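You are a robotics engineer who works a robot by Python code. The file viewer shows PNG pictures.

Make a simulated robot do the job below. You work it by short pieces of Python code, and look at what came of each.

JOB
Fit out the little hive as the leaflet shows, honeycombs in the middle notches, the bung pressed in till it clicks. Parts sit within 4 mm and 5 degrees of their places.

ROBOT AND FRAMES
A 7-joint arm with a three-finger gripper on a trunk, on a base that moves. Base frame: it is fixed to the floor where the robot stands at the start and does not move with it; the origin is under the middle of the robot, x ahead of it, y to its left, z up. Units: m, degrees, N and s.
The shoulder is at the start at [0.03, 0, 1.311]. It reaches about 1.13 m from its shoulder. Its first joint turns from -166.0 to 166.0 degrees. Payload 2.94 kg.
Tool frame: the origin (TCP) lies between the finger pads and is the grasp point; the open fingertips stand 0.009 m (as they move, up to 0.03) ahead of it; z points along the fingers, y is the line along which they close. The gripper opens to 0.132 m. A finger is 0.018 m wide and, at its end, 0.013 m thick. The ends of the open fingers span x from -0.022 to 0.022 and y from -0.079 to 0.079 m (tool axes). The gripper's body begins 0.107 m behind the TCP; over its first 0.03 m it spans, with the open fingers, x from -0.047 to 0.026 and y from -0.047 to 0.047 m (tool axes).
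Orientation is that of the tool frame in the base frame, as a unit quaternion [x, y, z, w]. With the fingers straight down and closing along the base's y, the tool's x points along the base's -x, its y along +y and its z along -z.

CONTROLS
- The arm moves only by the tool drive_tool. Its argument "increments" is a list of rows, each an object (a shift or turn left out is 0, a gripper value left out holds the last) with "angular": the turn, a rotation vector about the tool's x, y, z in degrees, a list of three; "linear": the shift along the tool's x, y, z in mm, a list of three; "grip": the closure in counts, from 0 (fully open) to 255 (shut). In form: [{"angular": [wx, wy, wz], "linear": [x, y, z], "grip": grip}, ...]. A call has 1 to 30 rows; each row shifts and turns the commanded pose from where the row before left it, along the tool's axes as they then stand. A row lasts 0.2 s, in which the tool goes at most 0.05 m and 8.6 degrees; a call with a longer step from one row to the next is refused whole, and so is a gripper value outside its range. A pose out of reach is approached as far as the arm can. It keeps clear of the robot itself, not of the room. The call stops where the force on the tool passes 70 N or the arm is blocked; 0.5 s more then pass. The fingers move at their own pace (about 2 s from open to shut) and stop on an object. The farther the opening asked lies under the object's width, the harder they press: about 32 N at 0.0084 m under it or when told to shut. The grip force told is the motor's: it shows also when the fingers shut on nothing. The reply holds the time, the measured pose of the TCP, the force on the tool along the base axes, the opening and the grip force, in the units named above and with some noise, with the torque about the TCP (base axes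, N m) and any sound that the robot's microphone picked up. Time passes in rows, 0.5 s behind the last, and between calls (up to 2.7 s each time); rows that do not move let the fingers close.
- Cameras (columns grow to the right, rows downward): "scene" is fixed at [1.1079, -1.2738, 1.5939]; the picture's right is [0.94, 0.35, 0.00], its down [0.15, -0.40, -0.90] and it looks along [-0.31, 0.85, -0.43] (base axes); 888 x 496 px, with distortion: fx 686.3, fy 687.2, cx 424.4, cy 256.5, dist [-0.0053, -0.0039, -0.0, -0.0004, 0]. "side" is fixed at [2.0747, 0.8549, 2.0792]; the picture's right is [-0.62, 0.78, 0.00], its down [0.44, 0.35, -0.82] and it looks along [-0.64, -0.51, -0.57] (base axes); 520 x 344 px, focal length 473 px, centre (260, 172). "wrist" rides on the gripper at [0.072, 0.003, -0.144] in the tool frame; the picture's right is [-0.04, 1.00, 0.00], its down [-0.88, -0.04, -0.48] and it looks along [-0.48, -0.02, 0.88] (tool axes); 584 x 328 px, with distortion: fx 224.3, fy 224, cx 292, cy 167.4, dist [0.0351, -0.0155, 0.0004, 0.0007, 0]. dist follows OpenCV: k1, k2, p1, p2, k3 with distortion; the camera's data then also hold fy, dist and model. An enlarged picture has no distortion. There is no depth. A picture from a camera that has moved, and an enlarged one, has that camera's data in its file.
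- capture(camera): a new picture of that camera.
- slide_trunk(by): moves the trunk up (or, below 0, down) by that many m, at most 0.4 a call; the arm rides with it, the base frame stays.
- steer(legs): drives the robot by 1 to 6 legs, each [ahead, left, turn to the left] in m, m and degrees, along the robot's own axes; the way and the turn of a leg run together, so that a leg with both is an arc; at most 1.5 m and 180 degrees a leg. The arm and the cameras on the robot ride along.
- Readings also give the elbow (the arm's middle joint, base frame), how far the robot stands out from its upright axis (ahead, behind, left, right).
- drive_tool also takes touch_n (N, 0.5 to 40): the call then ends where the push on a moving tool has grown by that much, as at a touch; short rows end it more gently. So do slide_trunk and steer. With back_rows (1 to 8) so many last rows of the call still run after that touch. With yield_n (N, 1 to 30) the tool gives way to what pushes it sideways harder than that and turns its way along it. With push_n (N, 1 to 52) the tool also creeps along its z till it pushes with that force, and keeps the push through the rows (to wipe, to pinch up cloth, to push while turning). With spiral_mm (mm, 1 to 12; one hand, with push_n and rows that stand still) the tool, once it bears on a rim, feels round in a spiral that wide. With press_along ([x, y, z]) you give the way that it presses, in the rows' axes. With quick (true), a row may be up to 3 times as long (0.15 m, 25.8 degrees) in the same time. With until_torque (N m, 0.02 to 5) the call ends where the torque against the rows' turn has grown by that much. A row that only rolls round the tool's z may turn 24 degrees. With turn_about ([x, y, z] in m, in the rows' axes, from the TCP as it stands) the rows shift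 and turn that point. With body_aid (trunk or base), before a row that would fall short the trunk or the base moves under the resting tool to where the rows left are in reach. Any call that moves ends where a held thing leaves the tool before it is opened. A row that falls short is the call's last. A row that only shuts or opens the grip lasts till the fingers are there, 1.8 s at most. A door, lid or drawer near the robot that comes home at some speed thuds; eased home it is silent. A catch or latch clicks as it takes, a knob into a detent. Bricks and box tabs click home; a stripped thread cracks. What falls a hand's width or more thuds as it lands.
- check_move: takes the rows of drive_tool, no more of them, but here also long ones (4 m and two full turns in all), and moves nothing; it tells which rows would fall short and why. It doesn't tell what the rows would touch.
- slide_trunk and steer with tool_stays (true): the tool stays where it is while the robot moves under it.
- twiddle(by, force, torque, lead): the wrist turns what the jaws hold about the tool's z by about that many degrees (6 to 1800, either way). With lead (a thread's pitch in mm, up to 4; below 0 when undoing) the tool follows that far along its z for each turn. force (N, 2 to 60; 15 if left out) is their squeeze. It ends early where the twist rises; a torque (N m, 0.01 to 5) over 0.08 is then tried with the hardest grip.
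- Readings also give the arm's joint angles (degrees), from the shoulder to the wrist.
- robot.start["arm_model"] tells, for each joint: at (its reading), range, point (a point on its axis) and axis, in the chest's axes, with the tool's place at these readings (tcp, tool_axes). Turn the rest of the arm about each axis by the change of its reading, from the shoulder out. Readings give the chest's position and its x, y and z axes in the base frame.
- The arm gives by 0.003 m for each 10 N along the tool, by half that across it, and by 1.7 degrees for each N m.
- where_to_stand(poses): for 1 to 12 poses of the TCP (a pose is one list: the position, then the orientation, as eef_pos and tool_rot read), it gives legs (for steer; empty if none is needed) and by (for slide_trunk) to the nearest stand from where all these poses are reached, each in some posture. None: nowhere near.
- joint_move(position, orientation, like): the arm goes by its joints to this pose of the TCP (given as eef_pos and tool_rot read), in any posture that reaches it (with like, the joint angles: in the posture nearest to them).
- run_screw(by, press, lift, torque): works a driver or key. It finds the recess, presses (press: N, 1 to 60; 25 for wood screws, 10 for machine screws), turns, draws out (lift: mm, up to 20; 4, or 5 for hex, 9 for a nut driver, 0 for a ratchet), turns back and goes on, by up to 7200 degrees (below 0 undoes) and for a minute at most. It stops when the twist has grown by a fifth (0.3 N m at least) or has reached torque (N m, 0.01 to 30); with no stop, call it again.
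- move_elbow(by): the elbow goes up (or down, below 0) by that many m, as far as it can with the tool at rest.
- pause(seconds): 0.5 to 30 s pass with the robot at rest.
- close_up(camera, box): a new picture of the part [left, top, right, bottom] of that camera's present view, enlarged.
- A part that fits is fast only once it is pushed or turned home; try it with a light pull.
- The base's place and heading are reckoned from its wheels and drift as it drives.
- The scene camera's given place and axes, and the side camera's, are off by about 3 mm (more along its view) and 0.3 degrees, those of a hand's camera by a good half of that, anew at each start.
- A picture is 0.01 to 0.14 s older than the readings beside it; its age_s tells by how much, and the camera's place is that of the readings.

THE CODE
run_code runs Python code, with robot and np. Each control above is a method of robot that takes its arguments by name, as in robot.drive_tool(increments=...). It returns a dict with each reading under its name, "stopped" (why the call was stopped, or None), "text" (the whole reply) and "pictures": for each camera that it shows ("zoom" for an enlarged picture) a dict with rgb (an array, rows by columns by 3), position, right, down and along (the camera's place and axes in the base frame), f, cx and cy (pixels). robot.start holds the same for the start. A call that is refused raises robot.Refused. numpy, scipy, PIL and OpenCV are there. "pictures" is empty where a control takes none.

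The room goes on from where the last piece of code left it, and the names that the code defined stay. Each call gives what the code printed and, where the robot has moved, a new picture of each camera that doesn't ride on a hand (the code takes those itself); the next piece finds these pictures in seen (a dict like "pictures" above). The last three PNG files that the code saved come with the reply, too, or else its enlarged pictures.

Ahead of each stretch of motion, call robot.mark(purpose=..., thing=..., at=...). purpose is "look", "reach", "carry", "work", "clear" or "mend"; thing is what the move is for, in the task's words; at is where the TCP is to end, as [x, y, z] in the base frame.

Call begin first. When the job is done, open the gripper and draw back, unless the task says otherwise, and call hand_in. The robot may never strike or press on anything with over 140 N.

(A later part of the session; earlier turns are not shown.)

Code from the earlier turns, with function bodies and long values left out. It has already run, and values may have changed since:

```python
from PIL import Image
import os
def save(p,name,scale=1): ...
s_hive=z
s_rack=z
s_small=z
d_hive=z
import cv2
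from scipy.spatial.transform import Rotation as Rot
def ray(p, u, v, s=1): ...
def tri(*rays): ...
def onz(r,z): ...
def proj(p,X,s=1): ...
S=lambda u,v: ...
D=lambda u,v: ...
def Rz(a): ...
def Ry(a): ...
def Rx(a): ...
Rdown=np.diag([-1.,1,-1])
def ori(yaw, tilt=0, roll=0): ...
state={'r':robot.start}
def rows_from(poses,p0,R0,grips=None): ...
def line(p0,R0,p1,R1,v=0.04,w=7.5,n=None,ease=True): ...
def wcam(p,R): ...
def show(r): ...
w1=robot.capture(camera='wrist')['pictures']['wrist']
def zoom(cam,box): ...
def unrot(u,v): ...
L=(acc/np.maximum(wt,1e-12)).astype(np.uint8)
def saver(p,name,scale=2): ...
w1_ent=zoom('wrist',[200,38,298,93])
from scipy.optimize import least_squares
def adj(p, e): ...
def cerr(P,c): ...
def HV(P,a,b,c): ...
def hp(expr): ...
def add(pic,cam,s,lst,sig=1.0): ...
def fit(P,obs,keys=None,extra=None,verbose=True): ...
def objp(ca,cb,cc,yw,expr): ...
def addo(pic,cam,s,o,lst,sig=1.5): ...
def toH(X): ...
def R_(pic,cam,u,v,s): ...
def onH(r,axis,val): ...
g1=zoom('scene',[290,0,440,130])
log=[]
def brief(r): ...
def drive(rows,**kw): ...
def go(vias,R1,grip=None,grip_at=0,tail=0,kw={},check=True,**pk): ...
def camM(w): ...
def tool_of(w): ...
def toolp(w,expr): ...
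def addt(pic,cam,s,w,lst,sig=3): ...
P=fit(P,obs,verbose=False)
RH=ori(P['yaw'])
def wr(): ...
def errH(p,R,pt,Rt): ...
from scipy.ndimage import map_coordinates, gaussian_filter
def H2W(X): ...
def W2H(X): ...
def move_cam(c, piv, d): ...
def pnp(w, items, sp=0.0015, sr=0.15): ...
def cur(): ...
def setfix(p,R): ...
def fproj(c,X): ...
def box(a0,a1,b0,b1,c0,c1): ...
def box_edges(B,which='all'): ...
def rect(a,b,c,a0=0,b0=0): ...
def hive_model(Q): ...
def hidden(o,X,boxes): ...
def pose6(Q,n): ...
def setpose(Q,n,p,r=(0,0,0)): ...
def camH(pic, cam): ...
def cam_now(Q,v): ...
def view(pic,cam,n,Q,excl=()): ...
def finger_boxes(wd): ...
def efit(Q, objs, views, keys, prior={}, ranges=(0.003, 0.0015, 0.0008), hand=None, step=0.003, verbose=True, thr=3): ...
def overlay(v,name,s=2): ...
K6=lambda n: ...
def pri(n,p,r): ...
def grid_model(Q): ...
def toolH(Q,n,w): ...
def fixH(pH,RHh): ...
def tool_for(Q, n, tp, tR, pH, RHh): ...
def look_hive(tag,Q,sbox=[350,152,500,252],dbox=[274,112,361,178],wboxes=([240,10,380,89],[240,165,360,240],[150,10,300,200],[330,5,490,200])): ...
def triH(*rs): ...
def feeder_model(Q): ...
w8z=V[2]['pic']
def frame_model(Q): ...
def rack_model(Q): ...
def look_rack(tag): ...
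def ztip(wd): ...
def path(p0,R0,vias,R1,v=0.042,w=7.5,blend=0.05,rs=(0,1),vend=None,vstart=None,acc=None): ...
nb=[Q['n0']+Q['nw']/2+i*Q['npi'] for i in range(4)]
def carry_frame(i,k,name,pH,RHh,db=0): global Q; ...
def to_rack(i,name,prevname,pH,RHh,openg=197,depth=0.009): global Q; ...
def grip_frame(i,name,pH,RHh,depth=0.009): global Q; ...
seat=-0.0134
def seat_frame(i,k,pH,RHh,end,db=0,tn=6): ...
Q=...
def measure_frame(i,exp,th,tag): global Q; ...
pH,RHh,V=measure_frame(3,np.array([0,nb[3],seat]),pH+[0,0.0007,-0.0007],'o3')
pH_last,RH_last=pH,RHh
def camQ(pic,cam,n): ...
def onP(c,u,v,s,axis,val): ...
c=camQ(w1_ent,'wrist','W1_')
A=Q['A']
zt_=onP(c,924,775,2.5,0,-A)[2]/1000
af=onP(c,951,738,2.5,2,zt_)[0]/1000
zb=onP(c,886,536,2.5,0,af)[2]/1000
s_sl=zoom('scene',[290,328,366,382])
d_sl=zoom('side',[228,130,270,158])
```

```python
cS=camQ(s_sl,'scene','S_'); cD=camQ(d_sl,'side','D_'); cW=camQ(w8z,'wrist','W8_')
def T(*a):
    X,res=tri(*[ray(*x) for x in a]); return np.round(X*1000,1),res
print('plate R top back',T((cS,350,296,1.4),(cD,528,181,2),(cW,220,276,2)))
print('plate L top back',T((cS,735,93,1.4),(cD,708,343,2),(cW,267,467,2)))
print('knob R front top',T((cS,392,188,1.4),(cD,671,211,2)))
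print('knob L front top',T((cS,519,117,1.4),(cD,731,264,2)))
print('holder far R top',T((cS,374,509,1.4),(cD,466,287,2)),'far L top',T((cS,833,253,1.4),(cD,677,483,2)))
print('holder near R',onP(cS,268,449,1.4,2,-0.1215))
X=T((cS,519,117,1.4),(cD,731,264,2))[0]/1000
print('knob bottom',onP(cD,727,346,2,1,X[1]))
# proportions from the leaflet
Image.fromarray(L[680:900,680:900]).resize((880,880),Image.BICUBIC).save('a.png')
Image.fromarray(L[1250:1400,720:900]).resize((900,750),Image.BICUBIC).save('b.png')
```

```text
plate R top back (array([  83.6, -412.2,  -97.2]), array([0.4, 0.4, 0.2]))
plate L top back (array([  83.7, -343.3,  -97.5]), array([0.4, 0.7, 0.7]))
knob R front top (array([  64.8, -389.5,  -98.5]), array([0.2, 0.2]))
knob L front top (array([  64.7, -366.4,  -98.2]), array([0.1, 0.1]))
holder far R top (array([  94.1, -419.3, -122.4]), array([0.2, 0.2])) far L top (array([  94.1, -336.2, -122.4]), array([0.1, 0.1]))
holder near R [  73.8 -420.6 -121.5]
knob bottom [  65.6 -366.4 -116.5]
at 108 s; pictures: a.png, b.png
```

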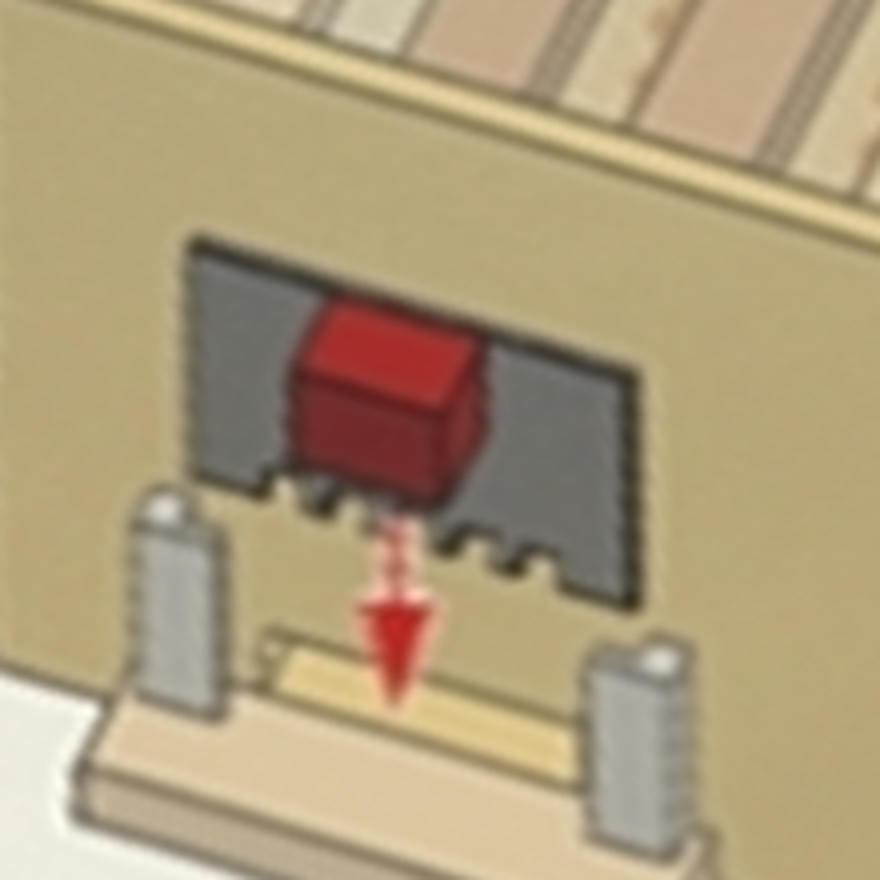

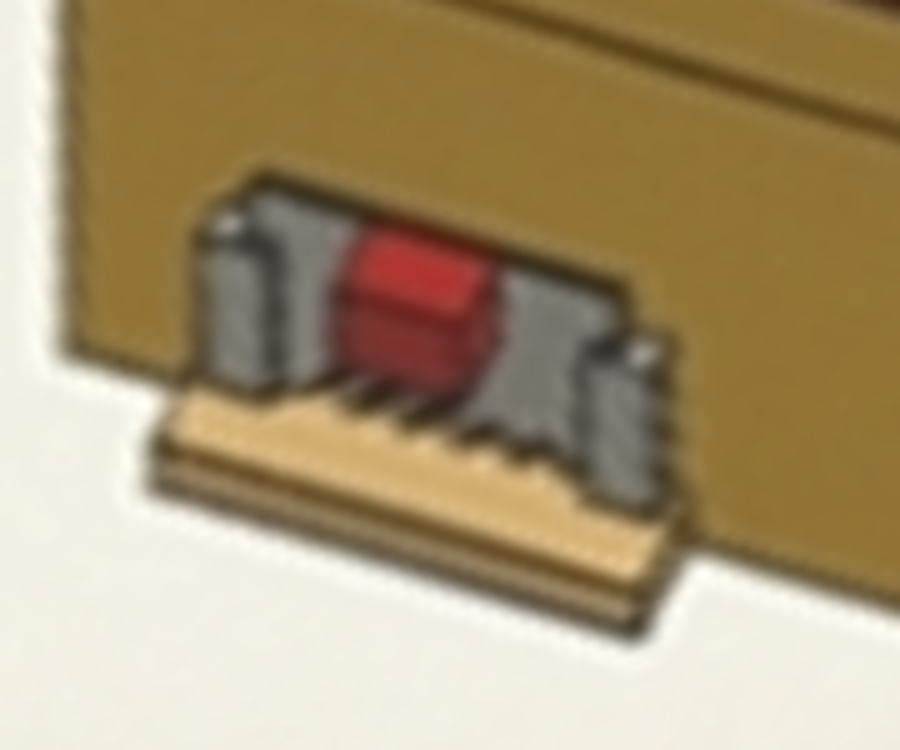

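```python
cg=adj(g1,cerr(P,'scene')); p1_,R1_=tool_of(w1)
def onT(u,v,y):
    o,d=ray(cg,u,v,1.5); o=R1_.T@(o-p1_); d=R1_.T@d; return np.round((o+d*(y-o[1])/d[1])*1000,1)
for u,v in [(321,324),(362,276),(405,320),(370,365),(341,268)]: print('cam',onT(u,v,-0.008))
for u,v in [(453,252),(520,385),(640,330),(580,195)]: print('body',onT(u,v,-0.045))
for u,v in [(697,278),(660,194)]: print('box',onT(u,v,0.0))
for u,v in [(403,120),(560,85),(430,185),(590,125)]: print('wrist',onT(u,v,0.0))
cs2=camQ(s_small,'scene','S_')
print('mat corner',onP(cs2,134,440,1.5,2,Q['zm']),'table corner',onP(cs2,70,488,1.5,2,Q['zm']-0.012))
cr=camQ(s_rack,'scene','S_')
print('board corners',[onP(cr,u,v,1.5,2,Q['zm']+0.006) for u,v in [(64,212),(302,93),(434,410)]])
print('bung top',onP(cs2,704,153,1.5,2,Q['zm']+0.028))
print('roof',T((camQ(s_hive,'scene','S_'),1168,451,1.5),(camQ(d_hive,'side','D_'),530,797,2.5)))
```

```text
cam [  91.5   -8.  -164. ]
cam [  68.4   -8.  -173.8]
cam [  60.5   -8.  -152.6]
cam [  80.9   -8.  -142.7]
cam [  74.6   -8.  -179.6]
body [  23.3  -45.  -170.4]
body [  21.7  -45.  -116.9]
body [ -29.3  -45.  -117.5]
body [ -29.7  -45.  -170.3]
box [ -49.2    0.  -122.2]
box [ -49.4    0.  -155.9]
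wrist [  29.6    0.  -218.4]
wrist [ -31.3    0.  -206.4]
wrist [  30.8    0.  -193.2]
wrist [ -35.5    0.  -188.9]
mat corner [-122.7 -428.2 -149.3] table corner [-131.6 -446.1 -161.3]
board corners [array([ -59.2, -327.6, -143.3]), array([ -60. , -172.9, -143.3]), array([ 184. , -325.4, -143.3])]
bung top [ -91.4 -231.8 -121.3]
roof (array([ 139.8,  127.1, -108.3]), array([0.7, 0.7]))
at 108 s; pictures: none, as the robot has not moved
```

```python
def hand_pts(wd):
    Bs=finger_boxes(wd)[:4]+[box(-0.032,0.027,-0.05,0.05,-0.175,-0.107),box(-0.051,-0.03,-0.02,0.02,-0.16,-0.118),box(0.058,0.094,-0.018,0.022,-0.181,-0.141),box(-0.04,0.04,-0.04,0.04,-0.23,-0.175),box(-0.05,0.05,-0.055,0.055,-0.32,-0.22)]
    return np.concatenate([np.array(np.meshgrid(*[np.linspace(B[0,k],B[1,k],5) for k in range(3)])).reshape(3,-1).T for B in Bs])
world=dict(hive=box(-.0847,.0847,-.1292,.1292,-.15,0),mat=box(-.135,.40,-.45,.2,-.25,-.149),rack=box(.195,.364,-.414,-.174,-.15,-.033),roof=box(.138,.345,-.16,.13,-.15,-.05),bung=box(-.112,-.07,-.253,-.21,-.15,-.12),board=box(-.06,.185,-.328,-.172,-.15,-.125),leaf=box(-.03,.2,.17,.65,-.16,.11))
def clearance(poses,wd,extra=None,skip=()):
    HP=hand_pts(wd) if extra is None else np.concatenate([hand_pts(wd),extra]); out={}
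    for i,(p,R) in enumerate(poses):
        Xw=HP@R.T+p; X=W2H(Xw)
        for k,B in world.items():
            if k in skip: continue
            d=np.linalg.norm(np.maximum(np.maximum(B[0]-X,X-B[1]),0),axis=1).min()
            if d<out.get(k,(9,))[0]: out[k]=(round(float(d),4),i)
        m=Xw[:,2]<1.16
        if m.any():
            d=np.linalg.norm(Xw[m,:2],axis=1).min()-0.24
            if d<out.get('robot',(9,))[0]: out['robot']=(round(float(d),4),i)
    return out
TH=67; RT=ori(P['yaw'],TH); zH=Rz(-P['yaw'])@RT[:,2]; print(zH)
tipoff=np.array([-0.0113,0,-0.0025]) # from the plate's back face at the knob's mid height
sl=np.array([0.0837,-0.3778,-0.1075])
gH=sl+tipoff-zH*0.0287; pre=gH-zH*0.03+[0,0,0.004]; print(gH,pre)
fixH(pH_last,RH_last); p0,R0=cur()
poses=path(p0,R0,[H2W([pH_last[0],pH_last[1],0.075]),H2W([pre[0]-0.015,-0.34,0.06]),H2W(pre)],RT,blend=[(0.04,0.07),(0.2,0.1)],rs=(0.1,0.9),vstart=0.006)
print(len(poses),clearance(poses[2:],0.032)); print(robot.check_move(increments=rows_from(poses,p0,R0))['text'])
ins=np.array([-0.0855,0.06,-0.104])+tipoff-zH*0.0287
more=[(H2W(pre),RT),(H2W(gH),RT),(H2W(gH+[0,0,0.05]),RT),(H2W([ins[0]-0.03,-0.2,ins[2]+0.05]),RT),(H2W(ins+[-0.03,0,0.05]),RT),(H2W(ins+[0,0,0.05]),RT),(H2W(ins),RT)]
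print(robot.check_move(increments=rows_from(more,p0,R0))['text']); print(clearance(more[1:2],0.024),clearance(more[-1:],0.024))
```

```text
[ 0.9205  0.     -0.3907]
[ 0.046  -0.3778 -0.0988] [ 0.0184 -0.3778 -0.0831]
17 {'hive': (0.0289, 5), 'mat': (0.0322, 14), 'rack': (0.1399, 14), 'roof': (0.144, 6), 'bung': (0.0897, 14), 'board': (0.0161, 14), 'leaf': (0.0591, 0), 'robot': (0.0579, 11)}
would fall short: row 11, 12, 13, 14, 15, 17 (row 11: joint 3, 5 at its end (1 is at the shoulder); short by 0.03 m and 4.0 degrees; another posture of the arm reaches the last pose; with body_aid the robot looks for a place from which the rows are in reach)
would fall short: row 1, 2, 3, 4, 5 (row 1: joint 3, 5 at its end (1 is at the shoulder); short by 0.171 m and 24.0 degrees; another posture of the arm reaches the last pose; with body_aid the robot looks for a place from which the rows are in reach)
{'hive': (0.1986, 0), 'mat': (0.0169, 0), 'rack': (0.1133, 0), 'roof': (0.1941, 0), 'bung': (0.0843, 0), 'board': (0.0178, 0), 'leaf': (0.4979, 0), 'robot': (0.0937, 0)} {'hive': (0.0028, 0), 'mat': (0.0204, 0), 'rack': (0.3514, 0), 'roof': (0.2255, 0), 'bung': (0.2338, 0), 'board': (0.2042, 0), 'leaf': (0.0969, 0), 'robot': (0.0605, 0)}
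at 108 s; pictures: scene, side
```

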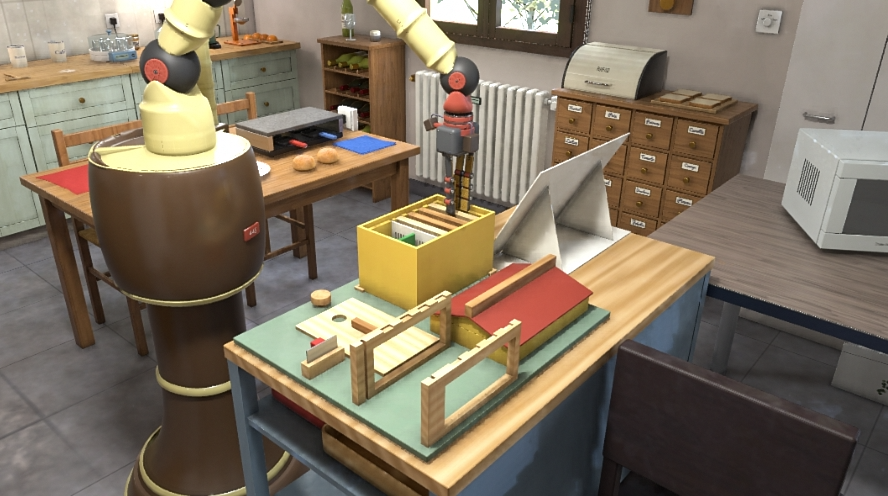

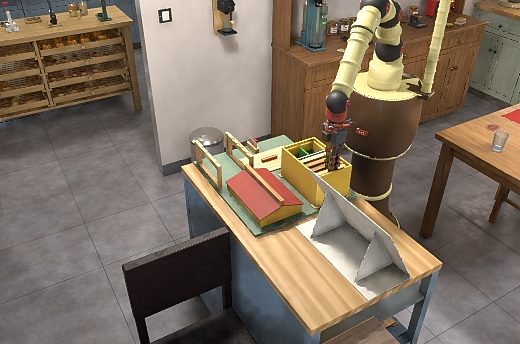

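```python
AM=robot.start['arm_model']; q0=np.array(AM['at']); AX=np.array(AM['axis']); AX/=np.linalg.norm(AX,axis=1)[:,None]; PT=np.array(AM['point']); RG=np.array(AM['range'])
def fk(q,full=False):
    R=np.eye(3);t=np.zeros(3);pts=[];axs=[]
    for i in range(7):
        pts.append(R@PT[i]+t);axs.append(R@AX[i])
        M=Rot.from_rotvec(AX[i]*np.radians(q[i]-q0[i])).as_matrix(); t=R@(PT[i]-M@PT[i])+t; R=R@M
    r=state['r']; cp=np.array(r['chest position']); cR=np.array(r['chest axes']).T
    p=cp+cR@(R@np.array(AM['tcp'])+t); Rt=cR@R@np.array(AM['tool_axes']).T
    return (p,Rt,cp+np.array(pts)@cR.T) if full else (p,Rt)
r=state['r']; qn=np.array(r['joint angles']); print(qn,fk(qn)[0],r['eef_pos'],errH(*fk(qn),*cur()))
def ik(p,R,qs):
    def f(q):
        a,b=fk(q); return np.r_[(a-p)*1000,Rot.from_matrix(b@R.T).as_rotvec(degrees=True)*5,(q-qs)*0.003]
    s=least_squares(f,np.clip(qs,RG[:,0]+.1,RG[:,1]-.1),bounds=(RG[:,0],RG[:,1])); return s.x,np.abs(s.fun[:6]).max()
for nm,(p,R) in zip('pre grasp lift mid front hover ins'.split(),more):
    q,e=ik(p,R,np.array([0,30,30,110,0,-80,0.])); print(nm,np.round(q,0),round(e,2),np.round(fk(q,True)[2][5],3))
print([ (l['joint angles']) for l in log[:3]])
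```

```text
[-9.4 33.4 24.  78.3 -0.4 44.2 31. ] [0.6773 0.1089 1.0463] [0.6809, 0.1063, 1.0441] (array([-2.8,  1.1,  0.9]), array([-0.16,  0.06,  0.01]))
pre [ 44.  45.  36. 108. -22. -75.  -3.] 0.0 [ 0.294 -0.251  1.05 ]
grasp [ 43.  48.  35. 104. -21. -73.  -2.] 0.0 [ 0.32  -0.261  1.035]
lift [ 43.  41.  33. 109. -21. -70.  -1.] 0.0 [ 0.32  -0.261  1.085]
mid [  9.  36.  52. 125.  11. -99.   7.] 0.0 [ 0.2   -0.023  1.088]
front [-40.  39.  36. 115.  58. -72.   9.] 0.0 [0.294 0.219 1.088]
hover [-35.  39.  35. 114.  54. -72.   7.] 0.0 [0.322 0.208 1.088]
ins [-35.  46.  36. 108.  53. -73.   9.] 0.0 [0.322 0.208 1.038]
[[32.0, 71.5, 1.8, 31.9, 0.0, 74.5, -10.6], [31.7, 77.5, 1.3, 28.0, -0.3, 72.7, -10.2], [31.7, 78.4, 0.7, 27.1, -0.2, 73.5, -10.3]]
at 108 s; pictures: none, as the robot has not moved
```

```python
def sm(x,a,b): x=np.clip((x-a)/(b-a),0,1); return x*x*(3-2*x)
def az(p): return np.degrees(np.arctan2(p[1]-0.0,p[0]-0.033))
def resample(fn,v=0.042,w=7.5,N=400,vs=0.2,ve=0.15):
    S_=np.linspace(0,1,N); PS=[fn(s) for s in S_]; X=np.array([p for p,_ in PS])
    dl=np.linalg.norm(np.diff(X,axis=0),axis=1); da=np.array([np.degrees(Rot.from_matrix(PS[i][1].T@PS[i+1][1]).magnitude()) for i in range(N-1)])
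    du=np.maximum(np.hypot(dl/v,0*da),da/w)+1e-9; u=np.r_[0,np.cumsum(du)]
    rate=np.minimum(1,np.minimum(np.sqrt(vs**2+2*0.35*u),np.sqrt(ve**2+2*0.25*(u[-1]-u))))
    T_=np.r_[0,np.cumsum(du/((rate[1:]+rate[:-1])/2))]; n=int(np.ceil(T_[-1]))
    return [fn(s) for s in np.interp(np.linspace(0,T_[-1],n+1)[1:],T_,S_)]
def bez(C,s):
    C=np.array(C,float)
    while len(C)>1: C=C[:-1]*(1-s)+C[1:]*s
    return C[0]
def sim(poses,q):
    out=[]
    for p,R in poses: q,e=ik(p,R,q); out.append(np.r_[q,e])
    return np.round(np.array(out),0)
fixH(pH_last,RH_last); p0,R0=cur(); dR0=R0@RH.T
C=[pH_last,pH_last+[0,0,0.07],pH_last+[0,0,0.11],[0.01,-0.15,0.10],[0.0,-0.378,0.07],pre+[-0.01,0,0.06],pre]
sp0=P['yaw']-az(p0); off1=P['yaw']-az(H2W(pre))
def fn(s):
    p=H2W(bez(C,s)); tl=TH*sm(s,0.15,0.92); of=off1*sm(tl,45,TH)
    hd=az(p)+of; spin=(P['yaw']-hd)*(1-sm(s,0.5,1.0))
    R=Rz(hd)@Ry(-tl)@Rz(spin)@Rdown
    return p,Rot.from_rotvec(Rot.from_matrix(dR0).as_rotvec()*(1-sm(s,0.1,0.5))).as_matrix()@R
poses=resample(fn,vs=0.15); print(len(poses),clearance(poses[2:],0.032))
print(np.c_[np.round(W2H([p for p,_ in poses])*1000),sim(poses,qn)])
rows=rows_from(poses,p0,R0); print(robot.check_move(increments=rows)['text'])
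```

```text
17 {'hive': (0.0421, 6), 'mat': (0.0322, 14), 'rack': (0.1399, 14), 'roof': (0.1466, 7), 'bung': (0.0897, 14), 'board': (0.0161, 14), 'leaf': (0.0668, 0), 'robot': (0.059, 11)}
[[  -0.   96.   30.   -9.   33.   24.   78.   -0.   45.   31.    0.]
 [  -0.   90.   57.   -9.   31.   23.   79.   -0.   47.   30.    0.]
 [   1.   60.   82.   -6.   26.   23.   83.   -0.   46.   28.    0.]
 [   2.   20.   91.   -3.   20.   25.   89.    0.   39.   24.    0.]
 [   2.  -21.   94.    1.   15.   28.   95.    0.   31.   20.    0.]
 [   3.  -63.   92.    5.   10.   31.  100.    1.   21.   16.    0.]
 [   4. -104.   88.    9.    7.   34.  104.    2.   12.   11.    0.]
 [   4. -145.   82.   13.    1.   42.  105.    8.    3.    1.    0.]
 [   5. -186.   74.   17.    0.   44.  108.   -4.   -7.    9.    0.]
 [   5. -226.   63.   21.   -0.   48.  110.   -2.  -18.    3.    0.]
 [   6. -266.   50.   25.    0.   52.  109.   -2.  -29.   -0.    0.]
 [   7. -303.   32.   31.    3.   56.  108.  -10.  -41.    2.    0.]
 [   8. -338.    9.   38.    8.   60.  103.  -19.  -53.    4.    0.]
 [  10. -364.  -21.   43.   15.   64.   97.  -24.  -62.    2.    0.]
 [  14. -375.  -51.   44.   21.   65.   92.  -23.  -65.    1.    0.]
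 [  17. -378.  -72.   44.   24.   66.   89.  -23.  -66.    1.    0.]
 [  18. -378.  -83.   44.   26.   66.   88.  -23.  -67.    0.    0.]]
every row is in reach
at 108 s; pictures: scene, side
```

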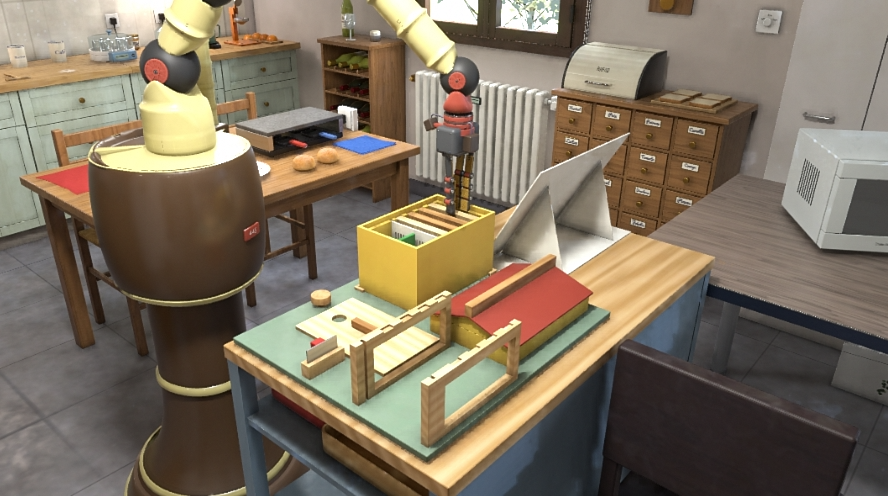

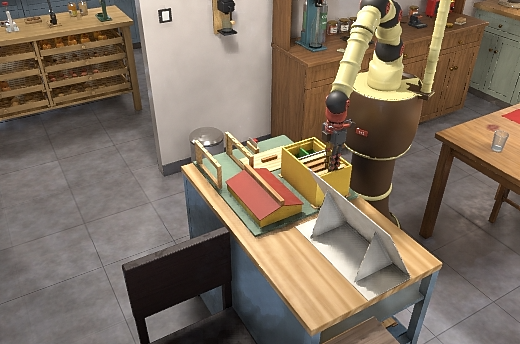

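```python
rows[3]['grip']=192
robot.mark(purpose='reach',thing='entrance slide',at=list(H2W(gH)))
r=drive(rows+[{},{}]); print(r['joint angles'],errH(*cur(),H2W(pre),RT))
w20=wr(); saver(w20,'a.png',2)
```

```text
t 112.3 stop: None | H [  18.7 -378.3  -83.6] F_H [-0.2 -0.4  0.5] T_H [-0.03  0.01  0.  ] w 0.0323 ff 0.0
   >> mean force: [-0.14, 0.03, -0.31]
[43.9, 28.2, 62.2, 90.6, -22.7, -68.0, -0.3] (array([ 0.4, -0.2, -0.3]), array([0.15, 0.29, 0.27]))
at 112 s; pictures: scene, side, a.png
```

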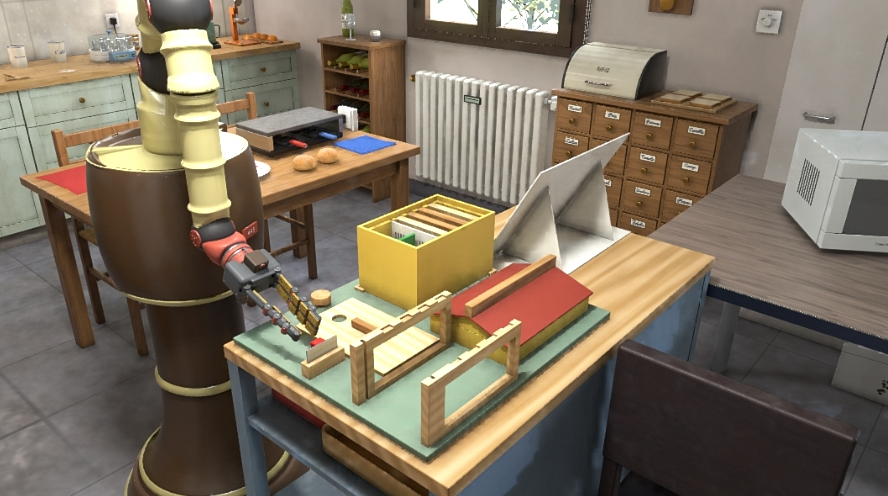

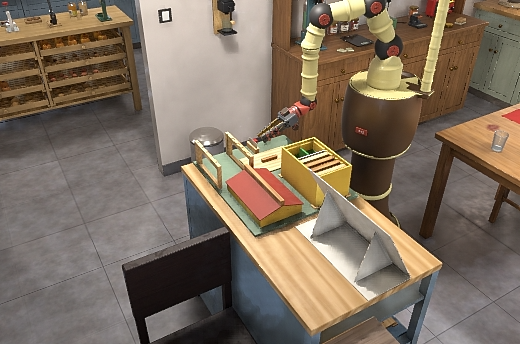

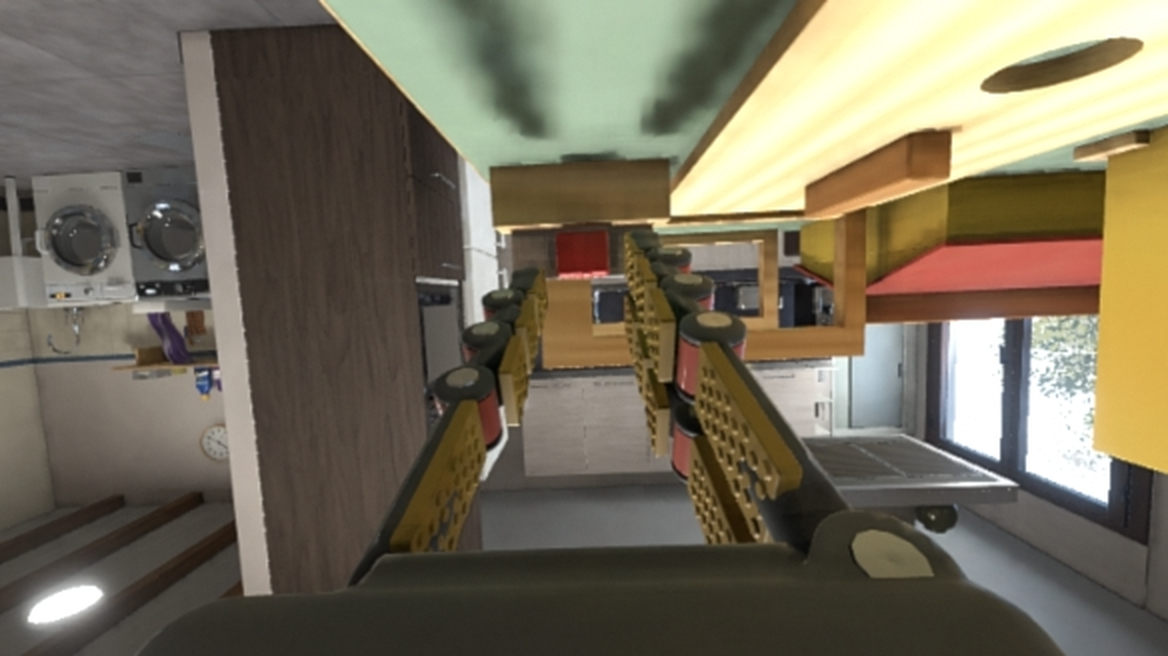

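```python
def slide_model(Q):
    # origin: middle of the back face's top edge
    W,t,H,kw,kd,k0,k1=[Q[k] for k in ('sW','st','sH','kW','kD','k0','k1')]
    Bx=[box(-t,0,-W,W,-H,0),box(-t-kd,-t,-kw,kw,-k1,-k0)]
    return box_edges(Bx[0])+[e for e in box_edges(Bx[1]) if e[0][0]<-t-0.001],Bx
def holder_model(Q):
    B=box(-Q['oA'],Q['oA'],-Q['oB'],Q['oB'],-Q['oH'],0); return box_edges(B),[B]
Q.update(sW=0.0346,st=0.0024,sH=0.043,kW=0.0118,kD=0.017,k0=0.001,k1=0.0193,oA=0.011,oB=0.0416,oH=0.0268)
setpose(Q,'L_',(0.0837,-0.3778,-0.0972)); setpose(Q,'O_',(0.083,-0.3778,-0.1224))
def look_slide(tag):
    w,n,V,hand=look_hive(tag,Q,sbox=[285,318,375,384],dbox=[226,122,286,162],wboxes=([230,70,360,160],[230,0,584,200]))
    V[1]['excl']=[]; setpose(Q,n,(0,0,0.001)); return w,n,V,hand
w20,n,V,hand=look_slide('20')
ob=[(slide_model,'L_'),(holder_model,'O_'),(rack_model,'K_'),(hive_model,None)]
Q=efit(Q,ob,V,K6(n)+K6('L_')+['O_a','O_b','O_c','O_rz','oA','oB','oH','sW','st','kW','kD','k0','k1'],prior={**pri(n,.002,.1)},hand=hand,ranges=(0.003,0.002,0.001,0.0007),step=0.0015)
overlay(V[0],'a.png',1.3);overlay(V[2],'b.png',2)
pH,RHh=toolH(Q,n,w20); print(pH,hand[0])
```

```text
W20_a=0.98(0.10) W20_b=0.37(0.07) W20_c=2.39(0.07) W20_rx=0.16(0.04) W20_ry=-0.10(0.04) W20_rz=-0.03(0.03) L_a=81.57(0.06) L_b=-377.72(0.03) L_c=-96.52(0.04) L_rx=0.06(0.07) L_ry=-1.96(0.22) L_rz=-0.04(0.08) O_a=83.57(0.04) O_b=-378.25(0.04) O_c=-122.10(0.04) O_rz=0.02(0.04) oA=10.84(0.03) oB=41.72(0.03) oH=27.40(0.03) sW=35.64(0.04) st=0.00(0.04) kW=11.52(0.05) kD=16.94(0.09) k0=1.00(0.08) k1=19.84(0.08)
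pts/med px [(577, 0.28), (690, 0.22), (263, 0.31), (539, 0.23)]
[ 0.0198 -0.3773 -0.0805] [ 0.0188 -0.378  -0.0834]
at 112 s; pictures: a.png, b.png
```

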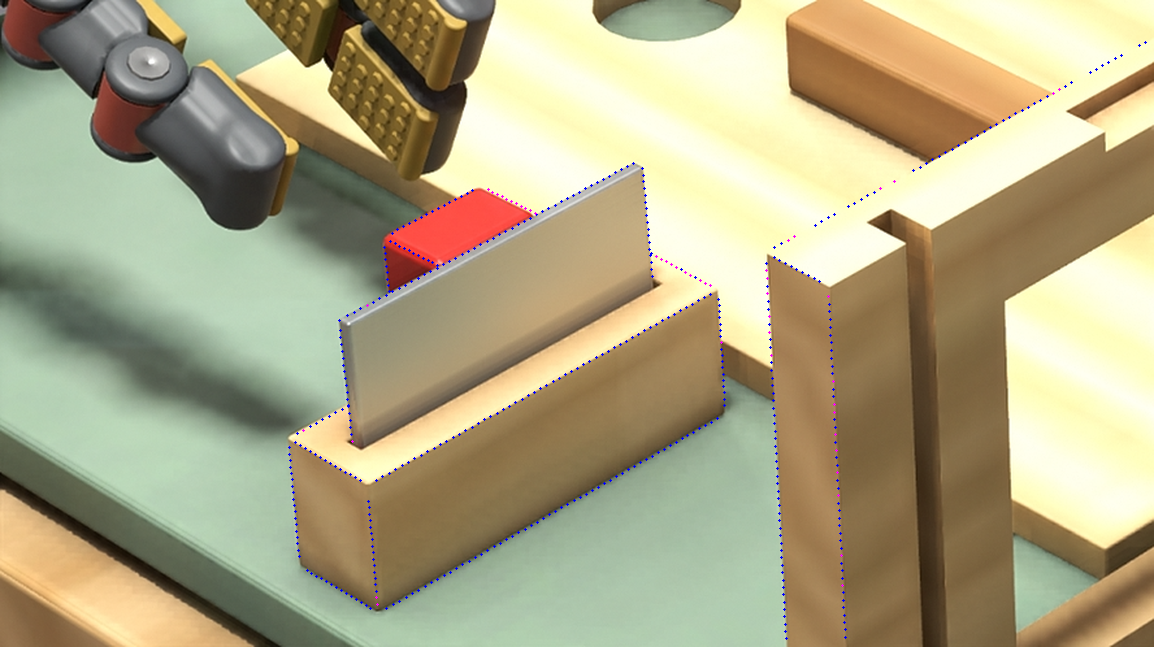

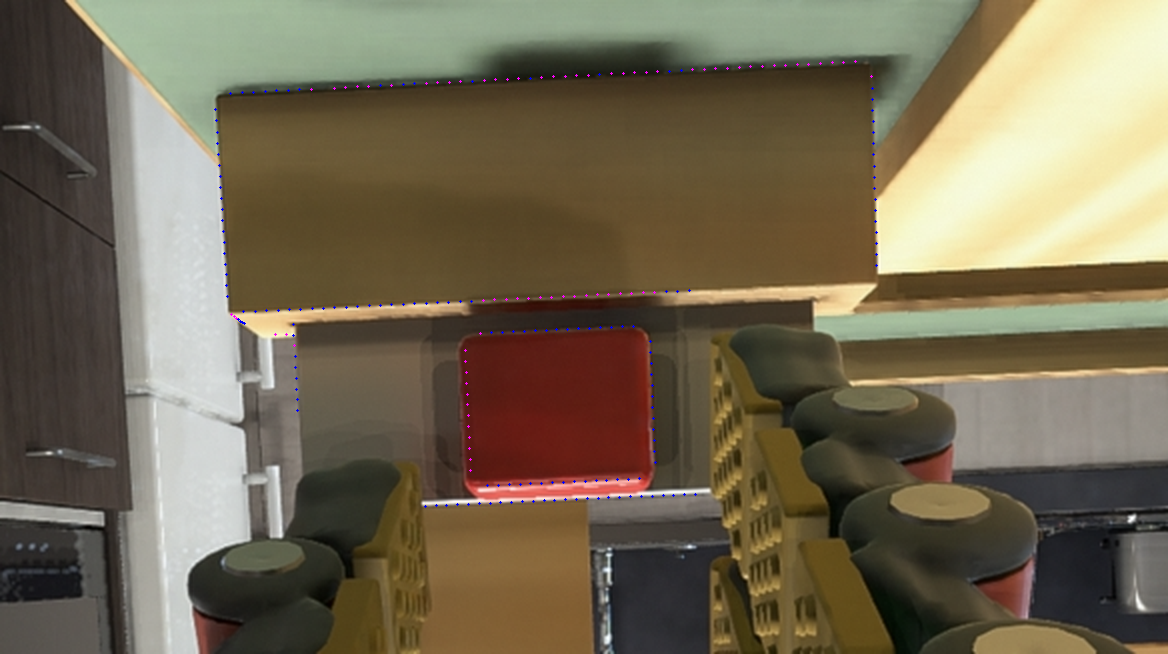

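```python
def hits(o,X,boxes):
    d=X-o; d=np.where(np.abs(d)<1e-9,1e-9,d); h=np.zeros(len(X),bool)
    for B in boxes:
        t0=(B[0]-o)/d;t1=(B[1]-o)/d; h|=np.maximum(t0,t1).min(1)>np.maximum(np.minimum(t0,t1).max(1),0)
    return h
def efit(Q,objs,views,keys,prior={},ranges=(0.003,0.0015,0.0008),hand=None,step=0.003,verbose=True,thr=3,sil=()):
    Q=dict(Q)
    def geom(Q):
        out=[]
        for fn,n in objs:
            E,Bx=fn(Q); p,R=pose6(Q,n) if n else (np.zeros(3),np.eye(3)); out.append((np.array(E,float)@R.T+p,Bx,p,R))
        return out
    base={k:Q[k] for k in keys}; isang=lambda k:k[-2:] in('rx','ry','rz')
    for rg in ranges:
        G=geom(Q); E=np.concatenate([g[0] for g in G]); own=np.concatenate([[i]*len(g[0]) for i,g in enumerate(G)])
        Ln=np.linalg.norm(E[:,1]-E[:,0],axis=1); ns=np.maximum(2,(Ln/step).astype(int))
        idx=np.repeat(np.arange(len(E)),ns); tt=np.concatenate([np.linspace(min(.3,0.002/l),1-min(.3,0.002/l),n) for n,l in zip(ns,Ln)])
        X=E[idx,0]+(E[idx,1]-E[idx,0])*tt[:,None]; M=[]; ED=(E[idx,1]-E[idx,0])/Ln[idx,None]
        for v in views:
            c=cam_now(Q,v); h=np.zeros(len(X),bool); o=c['position']
            for _,Bx,p,R in G: h|=hidden((o-p)@R,(X-p)@R,Bx)
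            nW=np.cross(ED,X-o); nW/=np.linalg.norm(nW,axis=1)[:,None]+1e-12
            for i in sil:
                _,Bx,p,R=G[i]
                for B in Bx:
                    loc=(X-p)@R; on=(own[idx]==i)&((loc>B[0]-1e-5)&(loc<B[1]+1e-5)).all(1)
                    h|=on&hits((o-p)@R,(X+nW*3e-5-p)@R,[B])&hits((o-p)@R,(X-nW*3e-5-p)@R,[B])
            hd=v.get('hand',hand)
            if hd is not None: h|=hidden((o-hd[0])@hd[1],(X-hd[0])@hd[1],finger_boxes(hd[2]))
            uv=fproj(c,X); tg=fproj(c,X+ED*0.001)-uv; dep=(X-o)@c['along']
            tl=np.linalg.norm(tg,axis=1); tg/=tl[:,None]+1e-12; nr=np.stack([-tg[:,1],tg[:,0]],1); ppm=c['f']/dep
            Hh,Ww=v['img'].shape[:2]; ok=~h&(dep>0.03)&(uv[:,0]>6)&(uv[:,0]<Ww-7)&(uv[:,1]>6)&(uv[:,1]<Hh-7)&(tl>0.25*ppm*0.001)
            for poly in v['excl']: ok&=np.array([cv2.pointPolygonTest(np.float32(poly),(float(a),float(b)),False)<0 for a,b in uv])
            I=np.where(ok)[0]
            if len(I)==0: M.append(None); continue
            rp=max(2.0,float(np.median(ppm[I]))*rg); ss=np.arange(-rp-1,rp+1.01,0.25); pr=0
            for k in (-1.5,0,1.5):
                q=uv[I,None]+nr[I,None]*ss[None,:,None]+tg[I,None]*k
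                pr=pr+np.stack([map_coordinates(v['img'][...,ch],[q[...,1],q[...,0]],order=1,mode='nearest') for ch in range(3)],-1)/3
            g=np.linalg.norm(pr[:,4:]-pr[:,:-4],axis=2); s2=ss[2:-2]
            j=(g*np.exp(-0.5*(s2/rp)**2)).argmax(1); good=(g[np.arange(len(I)),j]>thr)&(j>1)&(j<len(s2)-2); off=[]
            for i_,j_ in enumerate(j):
                a,b=max(0,j_-5),min(len(s2),j_+6); w_=np.maximum(g[i_,a:b]-0.7*g[i_,j_],0)+1e-9; off.append((w_*s2[a:b]).sum()/w_.sum())
            off=np.array(off); I2=I[good]; M.append((I2,uv[I2]+nr[I2]*off[good,None],nr[I2],ppm[I2]))
        def res(x,split=False):
            Z=dict(Q);Z.update(zip(keys,x)); E=np.concatenate([g[0] for g in geom(Z)]); X=E[idx,0]+(E[idx,1]-E[idx,0])*tt[:,None]; o=[]
            for v,m in zip(views,M): o.append(((fproj(cam_now(Z,v),X[m[0]])-m[1])*m[2]).sum(1)/0.6 if m is not None else np.zeros(0))
            if split: return o
            return np.r_[np.concatenate(o),[0.0],[(Z[k]-base[k])/prior.get(k,3.0 if isang(k) else 0.01) for k in keys]]
        nk=len(keys)
        def loss(z):
            r=np.stack([np.log1p(z),1/(1+z),-1/(1+z)**2]); r[0,-nk:]=z[-nk:];r[1,-nk:]=1;r[2,-nk:]=0; return r
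        s=least_squares(res,[Q[k] for k in keys],x_scale=[0.2 if isang(k) else 0.001 for k in keys],loss=loss,f_scale=max(1,rg/0.001),max_nfev=25)
        Q.update(zip(keys,s.x))
    rr=res(s.x,True)
    if verbose:
        sd=np.sqrt(np.diag(np.linalg.pinv(s.jac.T@s.jac)))
        print(' '.join(f"{k}={Q[k]*(1 if isang(k) else 1000):.2f}({d*(1 if isang(k) else 1000):.2f})" for k,d in zip(keys,sd)))
        print('pts/med px',[(len(o),round(float(np.median(np.abs(o))*0.6),2)) if len(o) else 0 for o in rr])
    for v,m,o in zip(views,M,rr): v['m']=m; v['res']=o
    return Q
Q.update(sW=0.0347,st=0.0024,kW=0.0118,kD=0.017,k0=0.001,k1=0.0198); setpose(Q,'L_',(0.0835,-0.378,-0.0968),(0,-2,0))
Q=efit(Q,[(slide_model,'L_'),(holder_model,'O_')],V,K6(n)+K6('L_')+['sW','kW','kD','k0','k1'],prior={**pri(n,.001,.05)},hand=hand,ranges=(0.0012,0.0008,0.0006),step=0.0012,sil=(0,))
overlay(V[0],'a.png',1.3)
pH,RHh=toolH(Q,n,w20); print(pH,hand[0])
```

```text
W20_a=1.16(0.12) W20_b=0.30(0.06) W20_c=2.28(0.06) W20_rx=0.12(0.03) W20_ry=-0.08(0.05) W20_rz=0.05(0.05) L_a=83.57(0.06) L_b=-378.10(0.04) L_c=-96.78(0.04) L_rx=0.00(0.08) L_ry=-0.74(0.28) L_rz=-0.04(0.08) sW=34.78(0.04) kW=11.69(0.03) kD=16.43(0.10) k0=1.04(0.10) k1=19.97(0.11)
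pts/med px [(410, 0.17), (419, 0.28), (264, 0.23), (269, 0.36)]
[ 0.02   -0.3773 -0.0806] [ 0.0188 -0.378  -0.0834]
at 112 s; pictures: a.png
```

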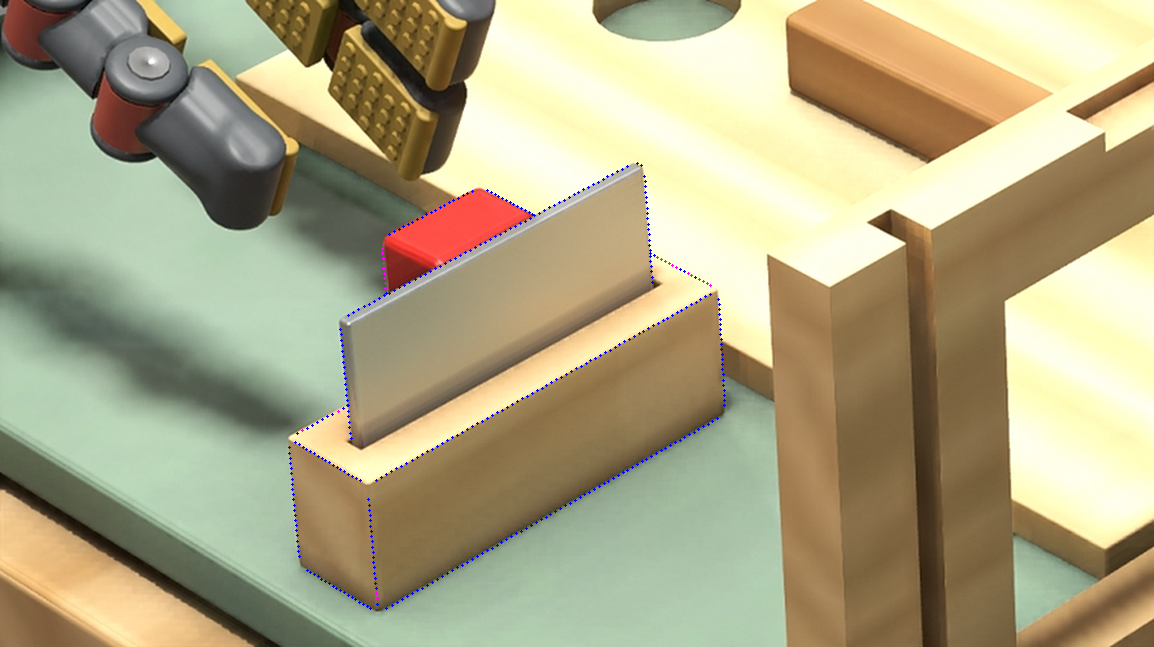

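```python
c=cam_now(Q,V[0])
for (u,v),x in [((462,19),-0.022),((441,88),-0.004),((432,111),0.004),((408,180),0.022)]:
    X=onP(c,u,v,1.3,1,pH[1]+0.0162)/1000; print(x,np.round(RHh.T@(X-pH)*1000,1))
sl=np.array([0.0837,Q['L_b'],-0.1073]); gH=sl+tipoff-zH*0.0287
fixH(pH,RHh); p0,R0=cur()
poses=path(p0,R0,[H2W(gH)],RT,v=0.011,rs=(0,0.6))
r=drive(rows_from(poses,p0,R0)+[{},{}],touch_n=4)
w21,n,V,hand=look_slide('21'); setpose(Q,n,(0.001,0.0003,0.002))
Q=efit(Q,[(slide_model,'L_'),(holder_model,'O_'),(rack_model,'K_')],V,K6(n),prior={**pri(n,.002,.1)},hand=hand,ranges=(0.003,0.0015,0.0008),step=0.0012,sil=(0,))
pH,RHh=toolH(Q,n,w21); print(pH,hand[0],gH)
saver(V[0]['pic'],'a.png',1.3); overlay(V[2],'b.png',2)
```

```text
-0.022 [-25.7  16.1  28.9]
-0.004 [-6.5 16.  28.9]
0.004 [ 0.5 16.  28.4]
0.022 [21.  16.  27.7]
t 114.2 stop: None | H [  43.7 -378.7 -100.6] F_H [0.9 0.5 0. ] T_H [-0.03  0.01  0.01] w 0.0323 ff 0.2
   >> mean force: [-0.19, -0.19, -0.39]
W21_a=-0.84(0.09) W21_b=0.72(0.03) W21_c=1.43(0.04) W21_rx=0.03(0.04) W21_ry=0.32(0.05) W21_rz=-0.13(0.02)
pts/med px [(601, 0.38), (644, 0.21), (194, 0.51), (480, 0.28)]
[ 0.0446 -0.3769 -0.0993] [ 0.0443 -0.3783 -0.1007] [ 0.046  -0.3781 -0.0986]
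at 114 s; pictures: scene, side, a.png, b.png
```

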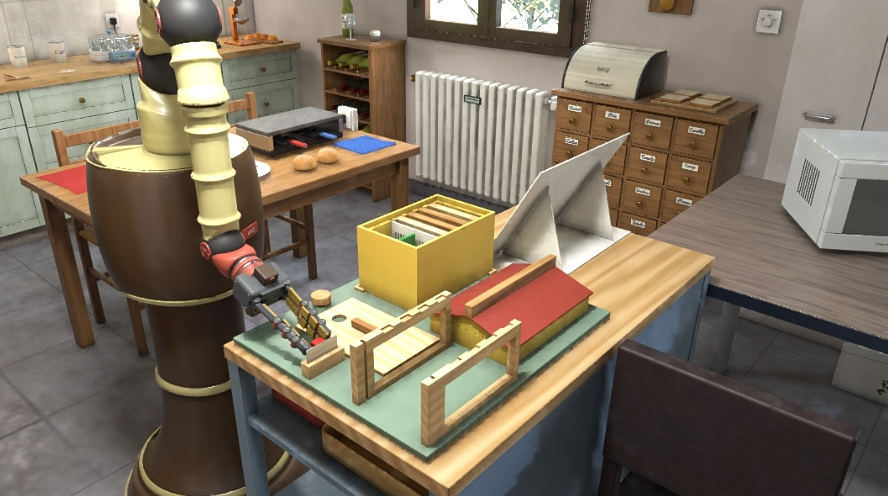

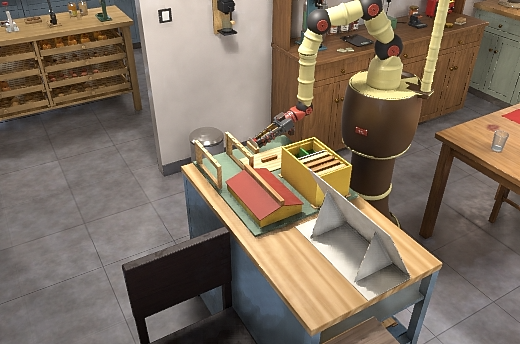

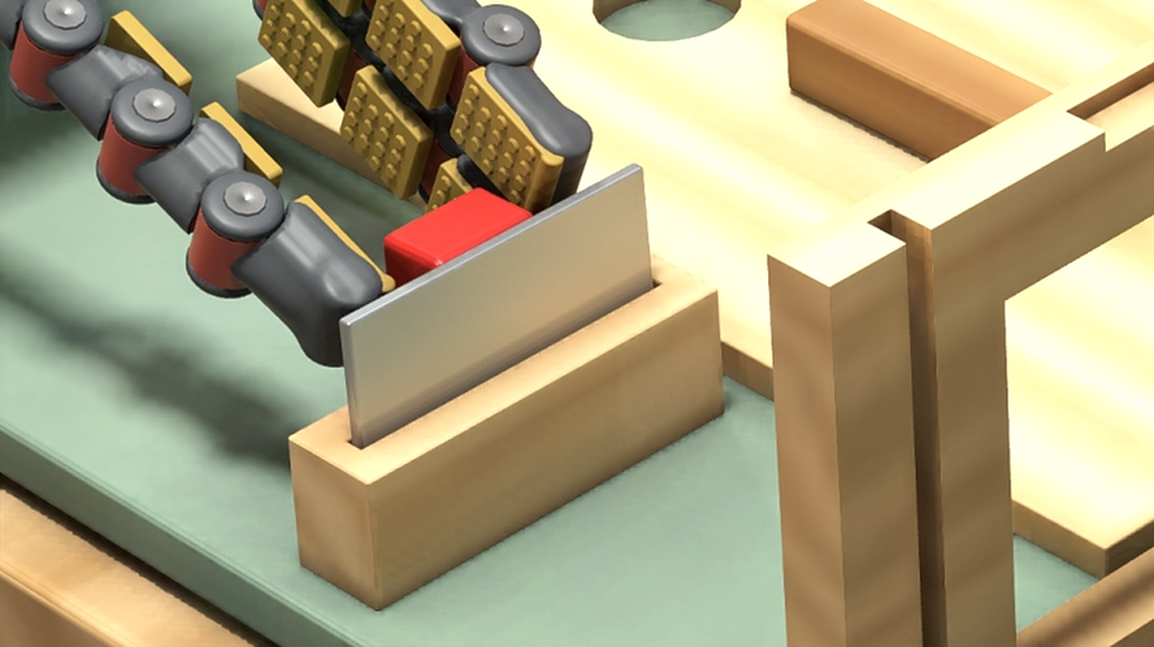

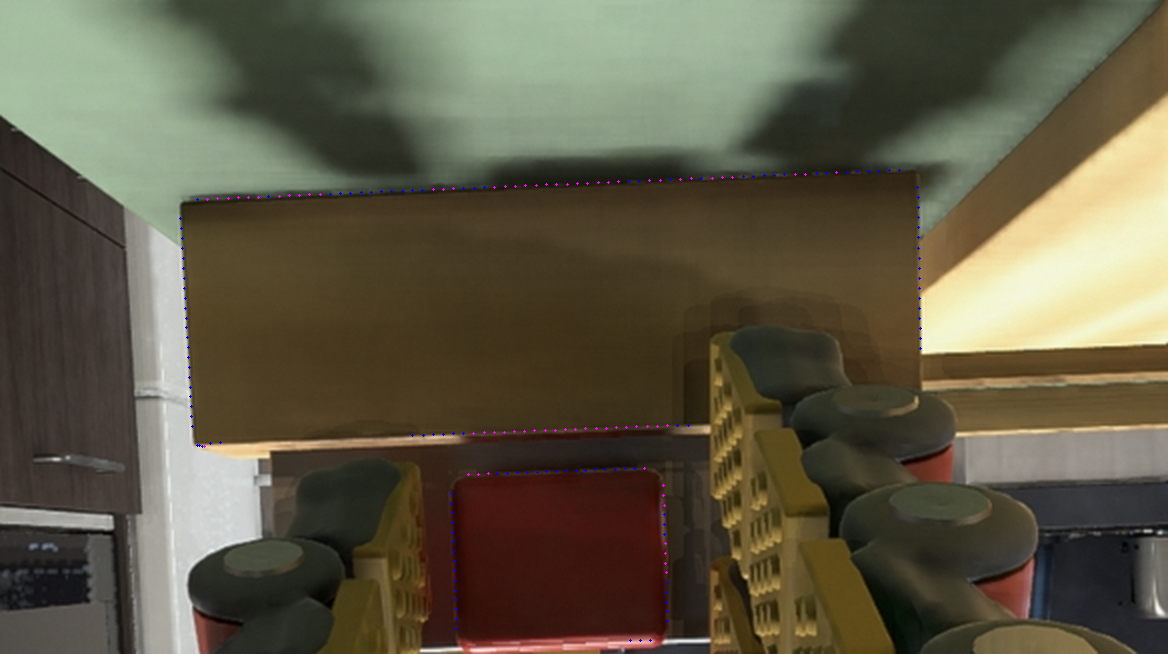

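```python
fixH(pH,RHh); p0,R0=cur()
rows=rows_from([(H2W(pH+[0.001,-0.0011,0.0004]),R0)],p0,R0)
r=drive(rows+[{},{'grip':255},{}])
w22,n,V,hand=look_slide('22'); setpose(Q,n,(0.0,0.0005,0.0018))
V+= [view(zoom('wrist',[235,115,355,185]),'wrist',n,Q)]
Q=efit(Q,[(slide_model,'L_'),(holder_model,'O_'),(rack_model,'K_')],V,K6(n)+K6('L_'),prior={**pri(n,.002,.1),**pri('L_',.002,2)},hand=hand,ranges=(0.002,0.0012,0.0007),step=0.0012,sil=(0,))
pH,RHh=toolH(Q,n,w22); print(pH,hand[0],gH)
overlay(V[0],'a.png',1.3); overlay(V[4],'b.png',2); w22z=V[4]['pic']
```

```text
t 115.8 stop: None | H [  46.8 -379.4 -102. ] F_H [0.  0.8 0.5] T_H [-0.01 -0.03 -0.03] w 0.024 ff 32.1
   >> mean force: [0.13, -0.29, -0.01]
W22_a=-0.27(0.08) W22_b=0.65(0.03) W22_c=2.49(0.03) W22_rx=-0.02(0.04) W22_ry=0.32(0.02) W22_rz=0.00(0.02) L_a=83.36(0.04) L_b=-378.47(0.04) L_c=-96.90(0.03) L_rx=-0.02(0.08) L_ry=-1.29(0.12) L_rz=0.16(0.06)
pts/med px [(582, 0.32), (641, 0.19), (179, 0.44), (392, 0.23), (134, 0.49)]
[ 0.0469 -0.3783 -0.0992] [ 0.0469 -0.3793 -0.1019] [ 0.046  -0.3781 -0.0986]
at 116 s; pictures: scene, side, a.png, b.png
```

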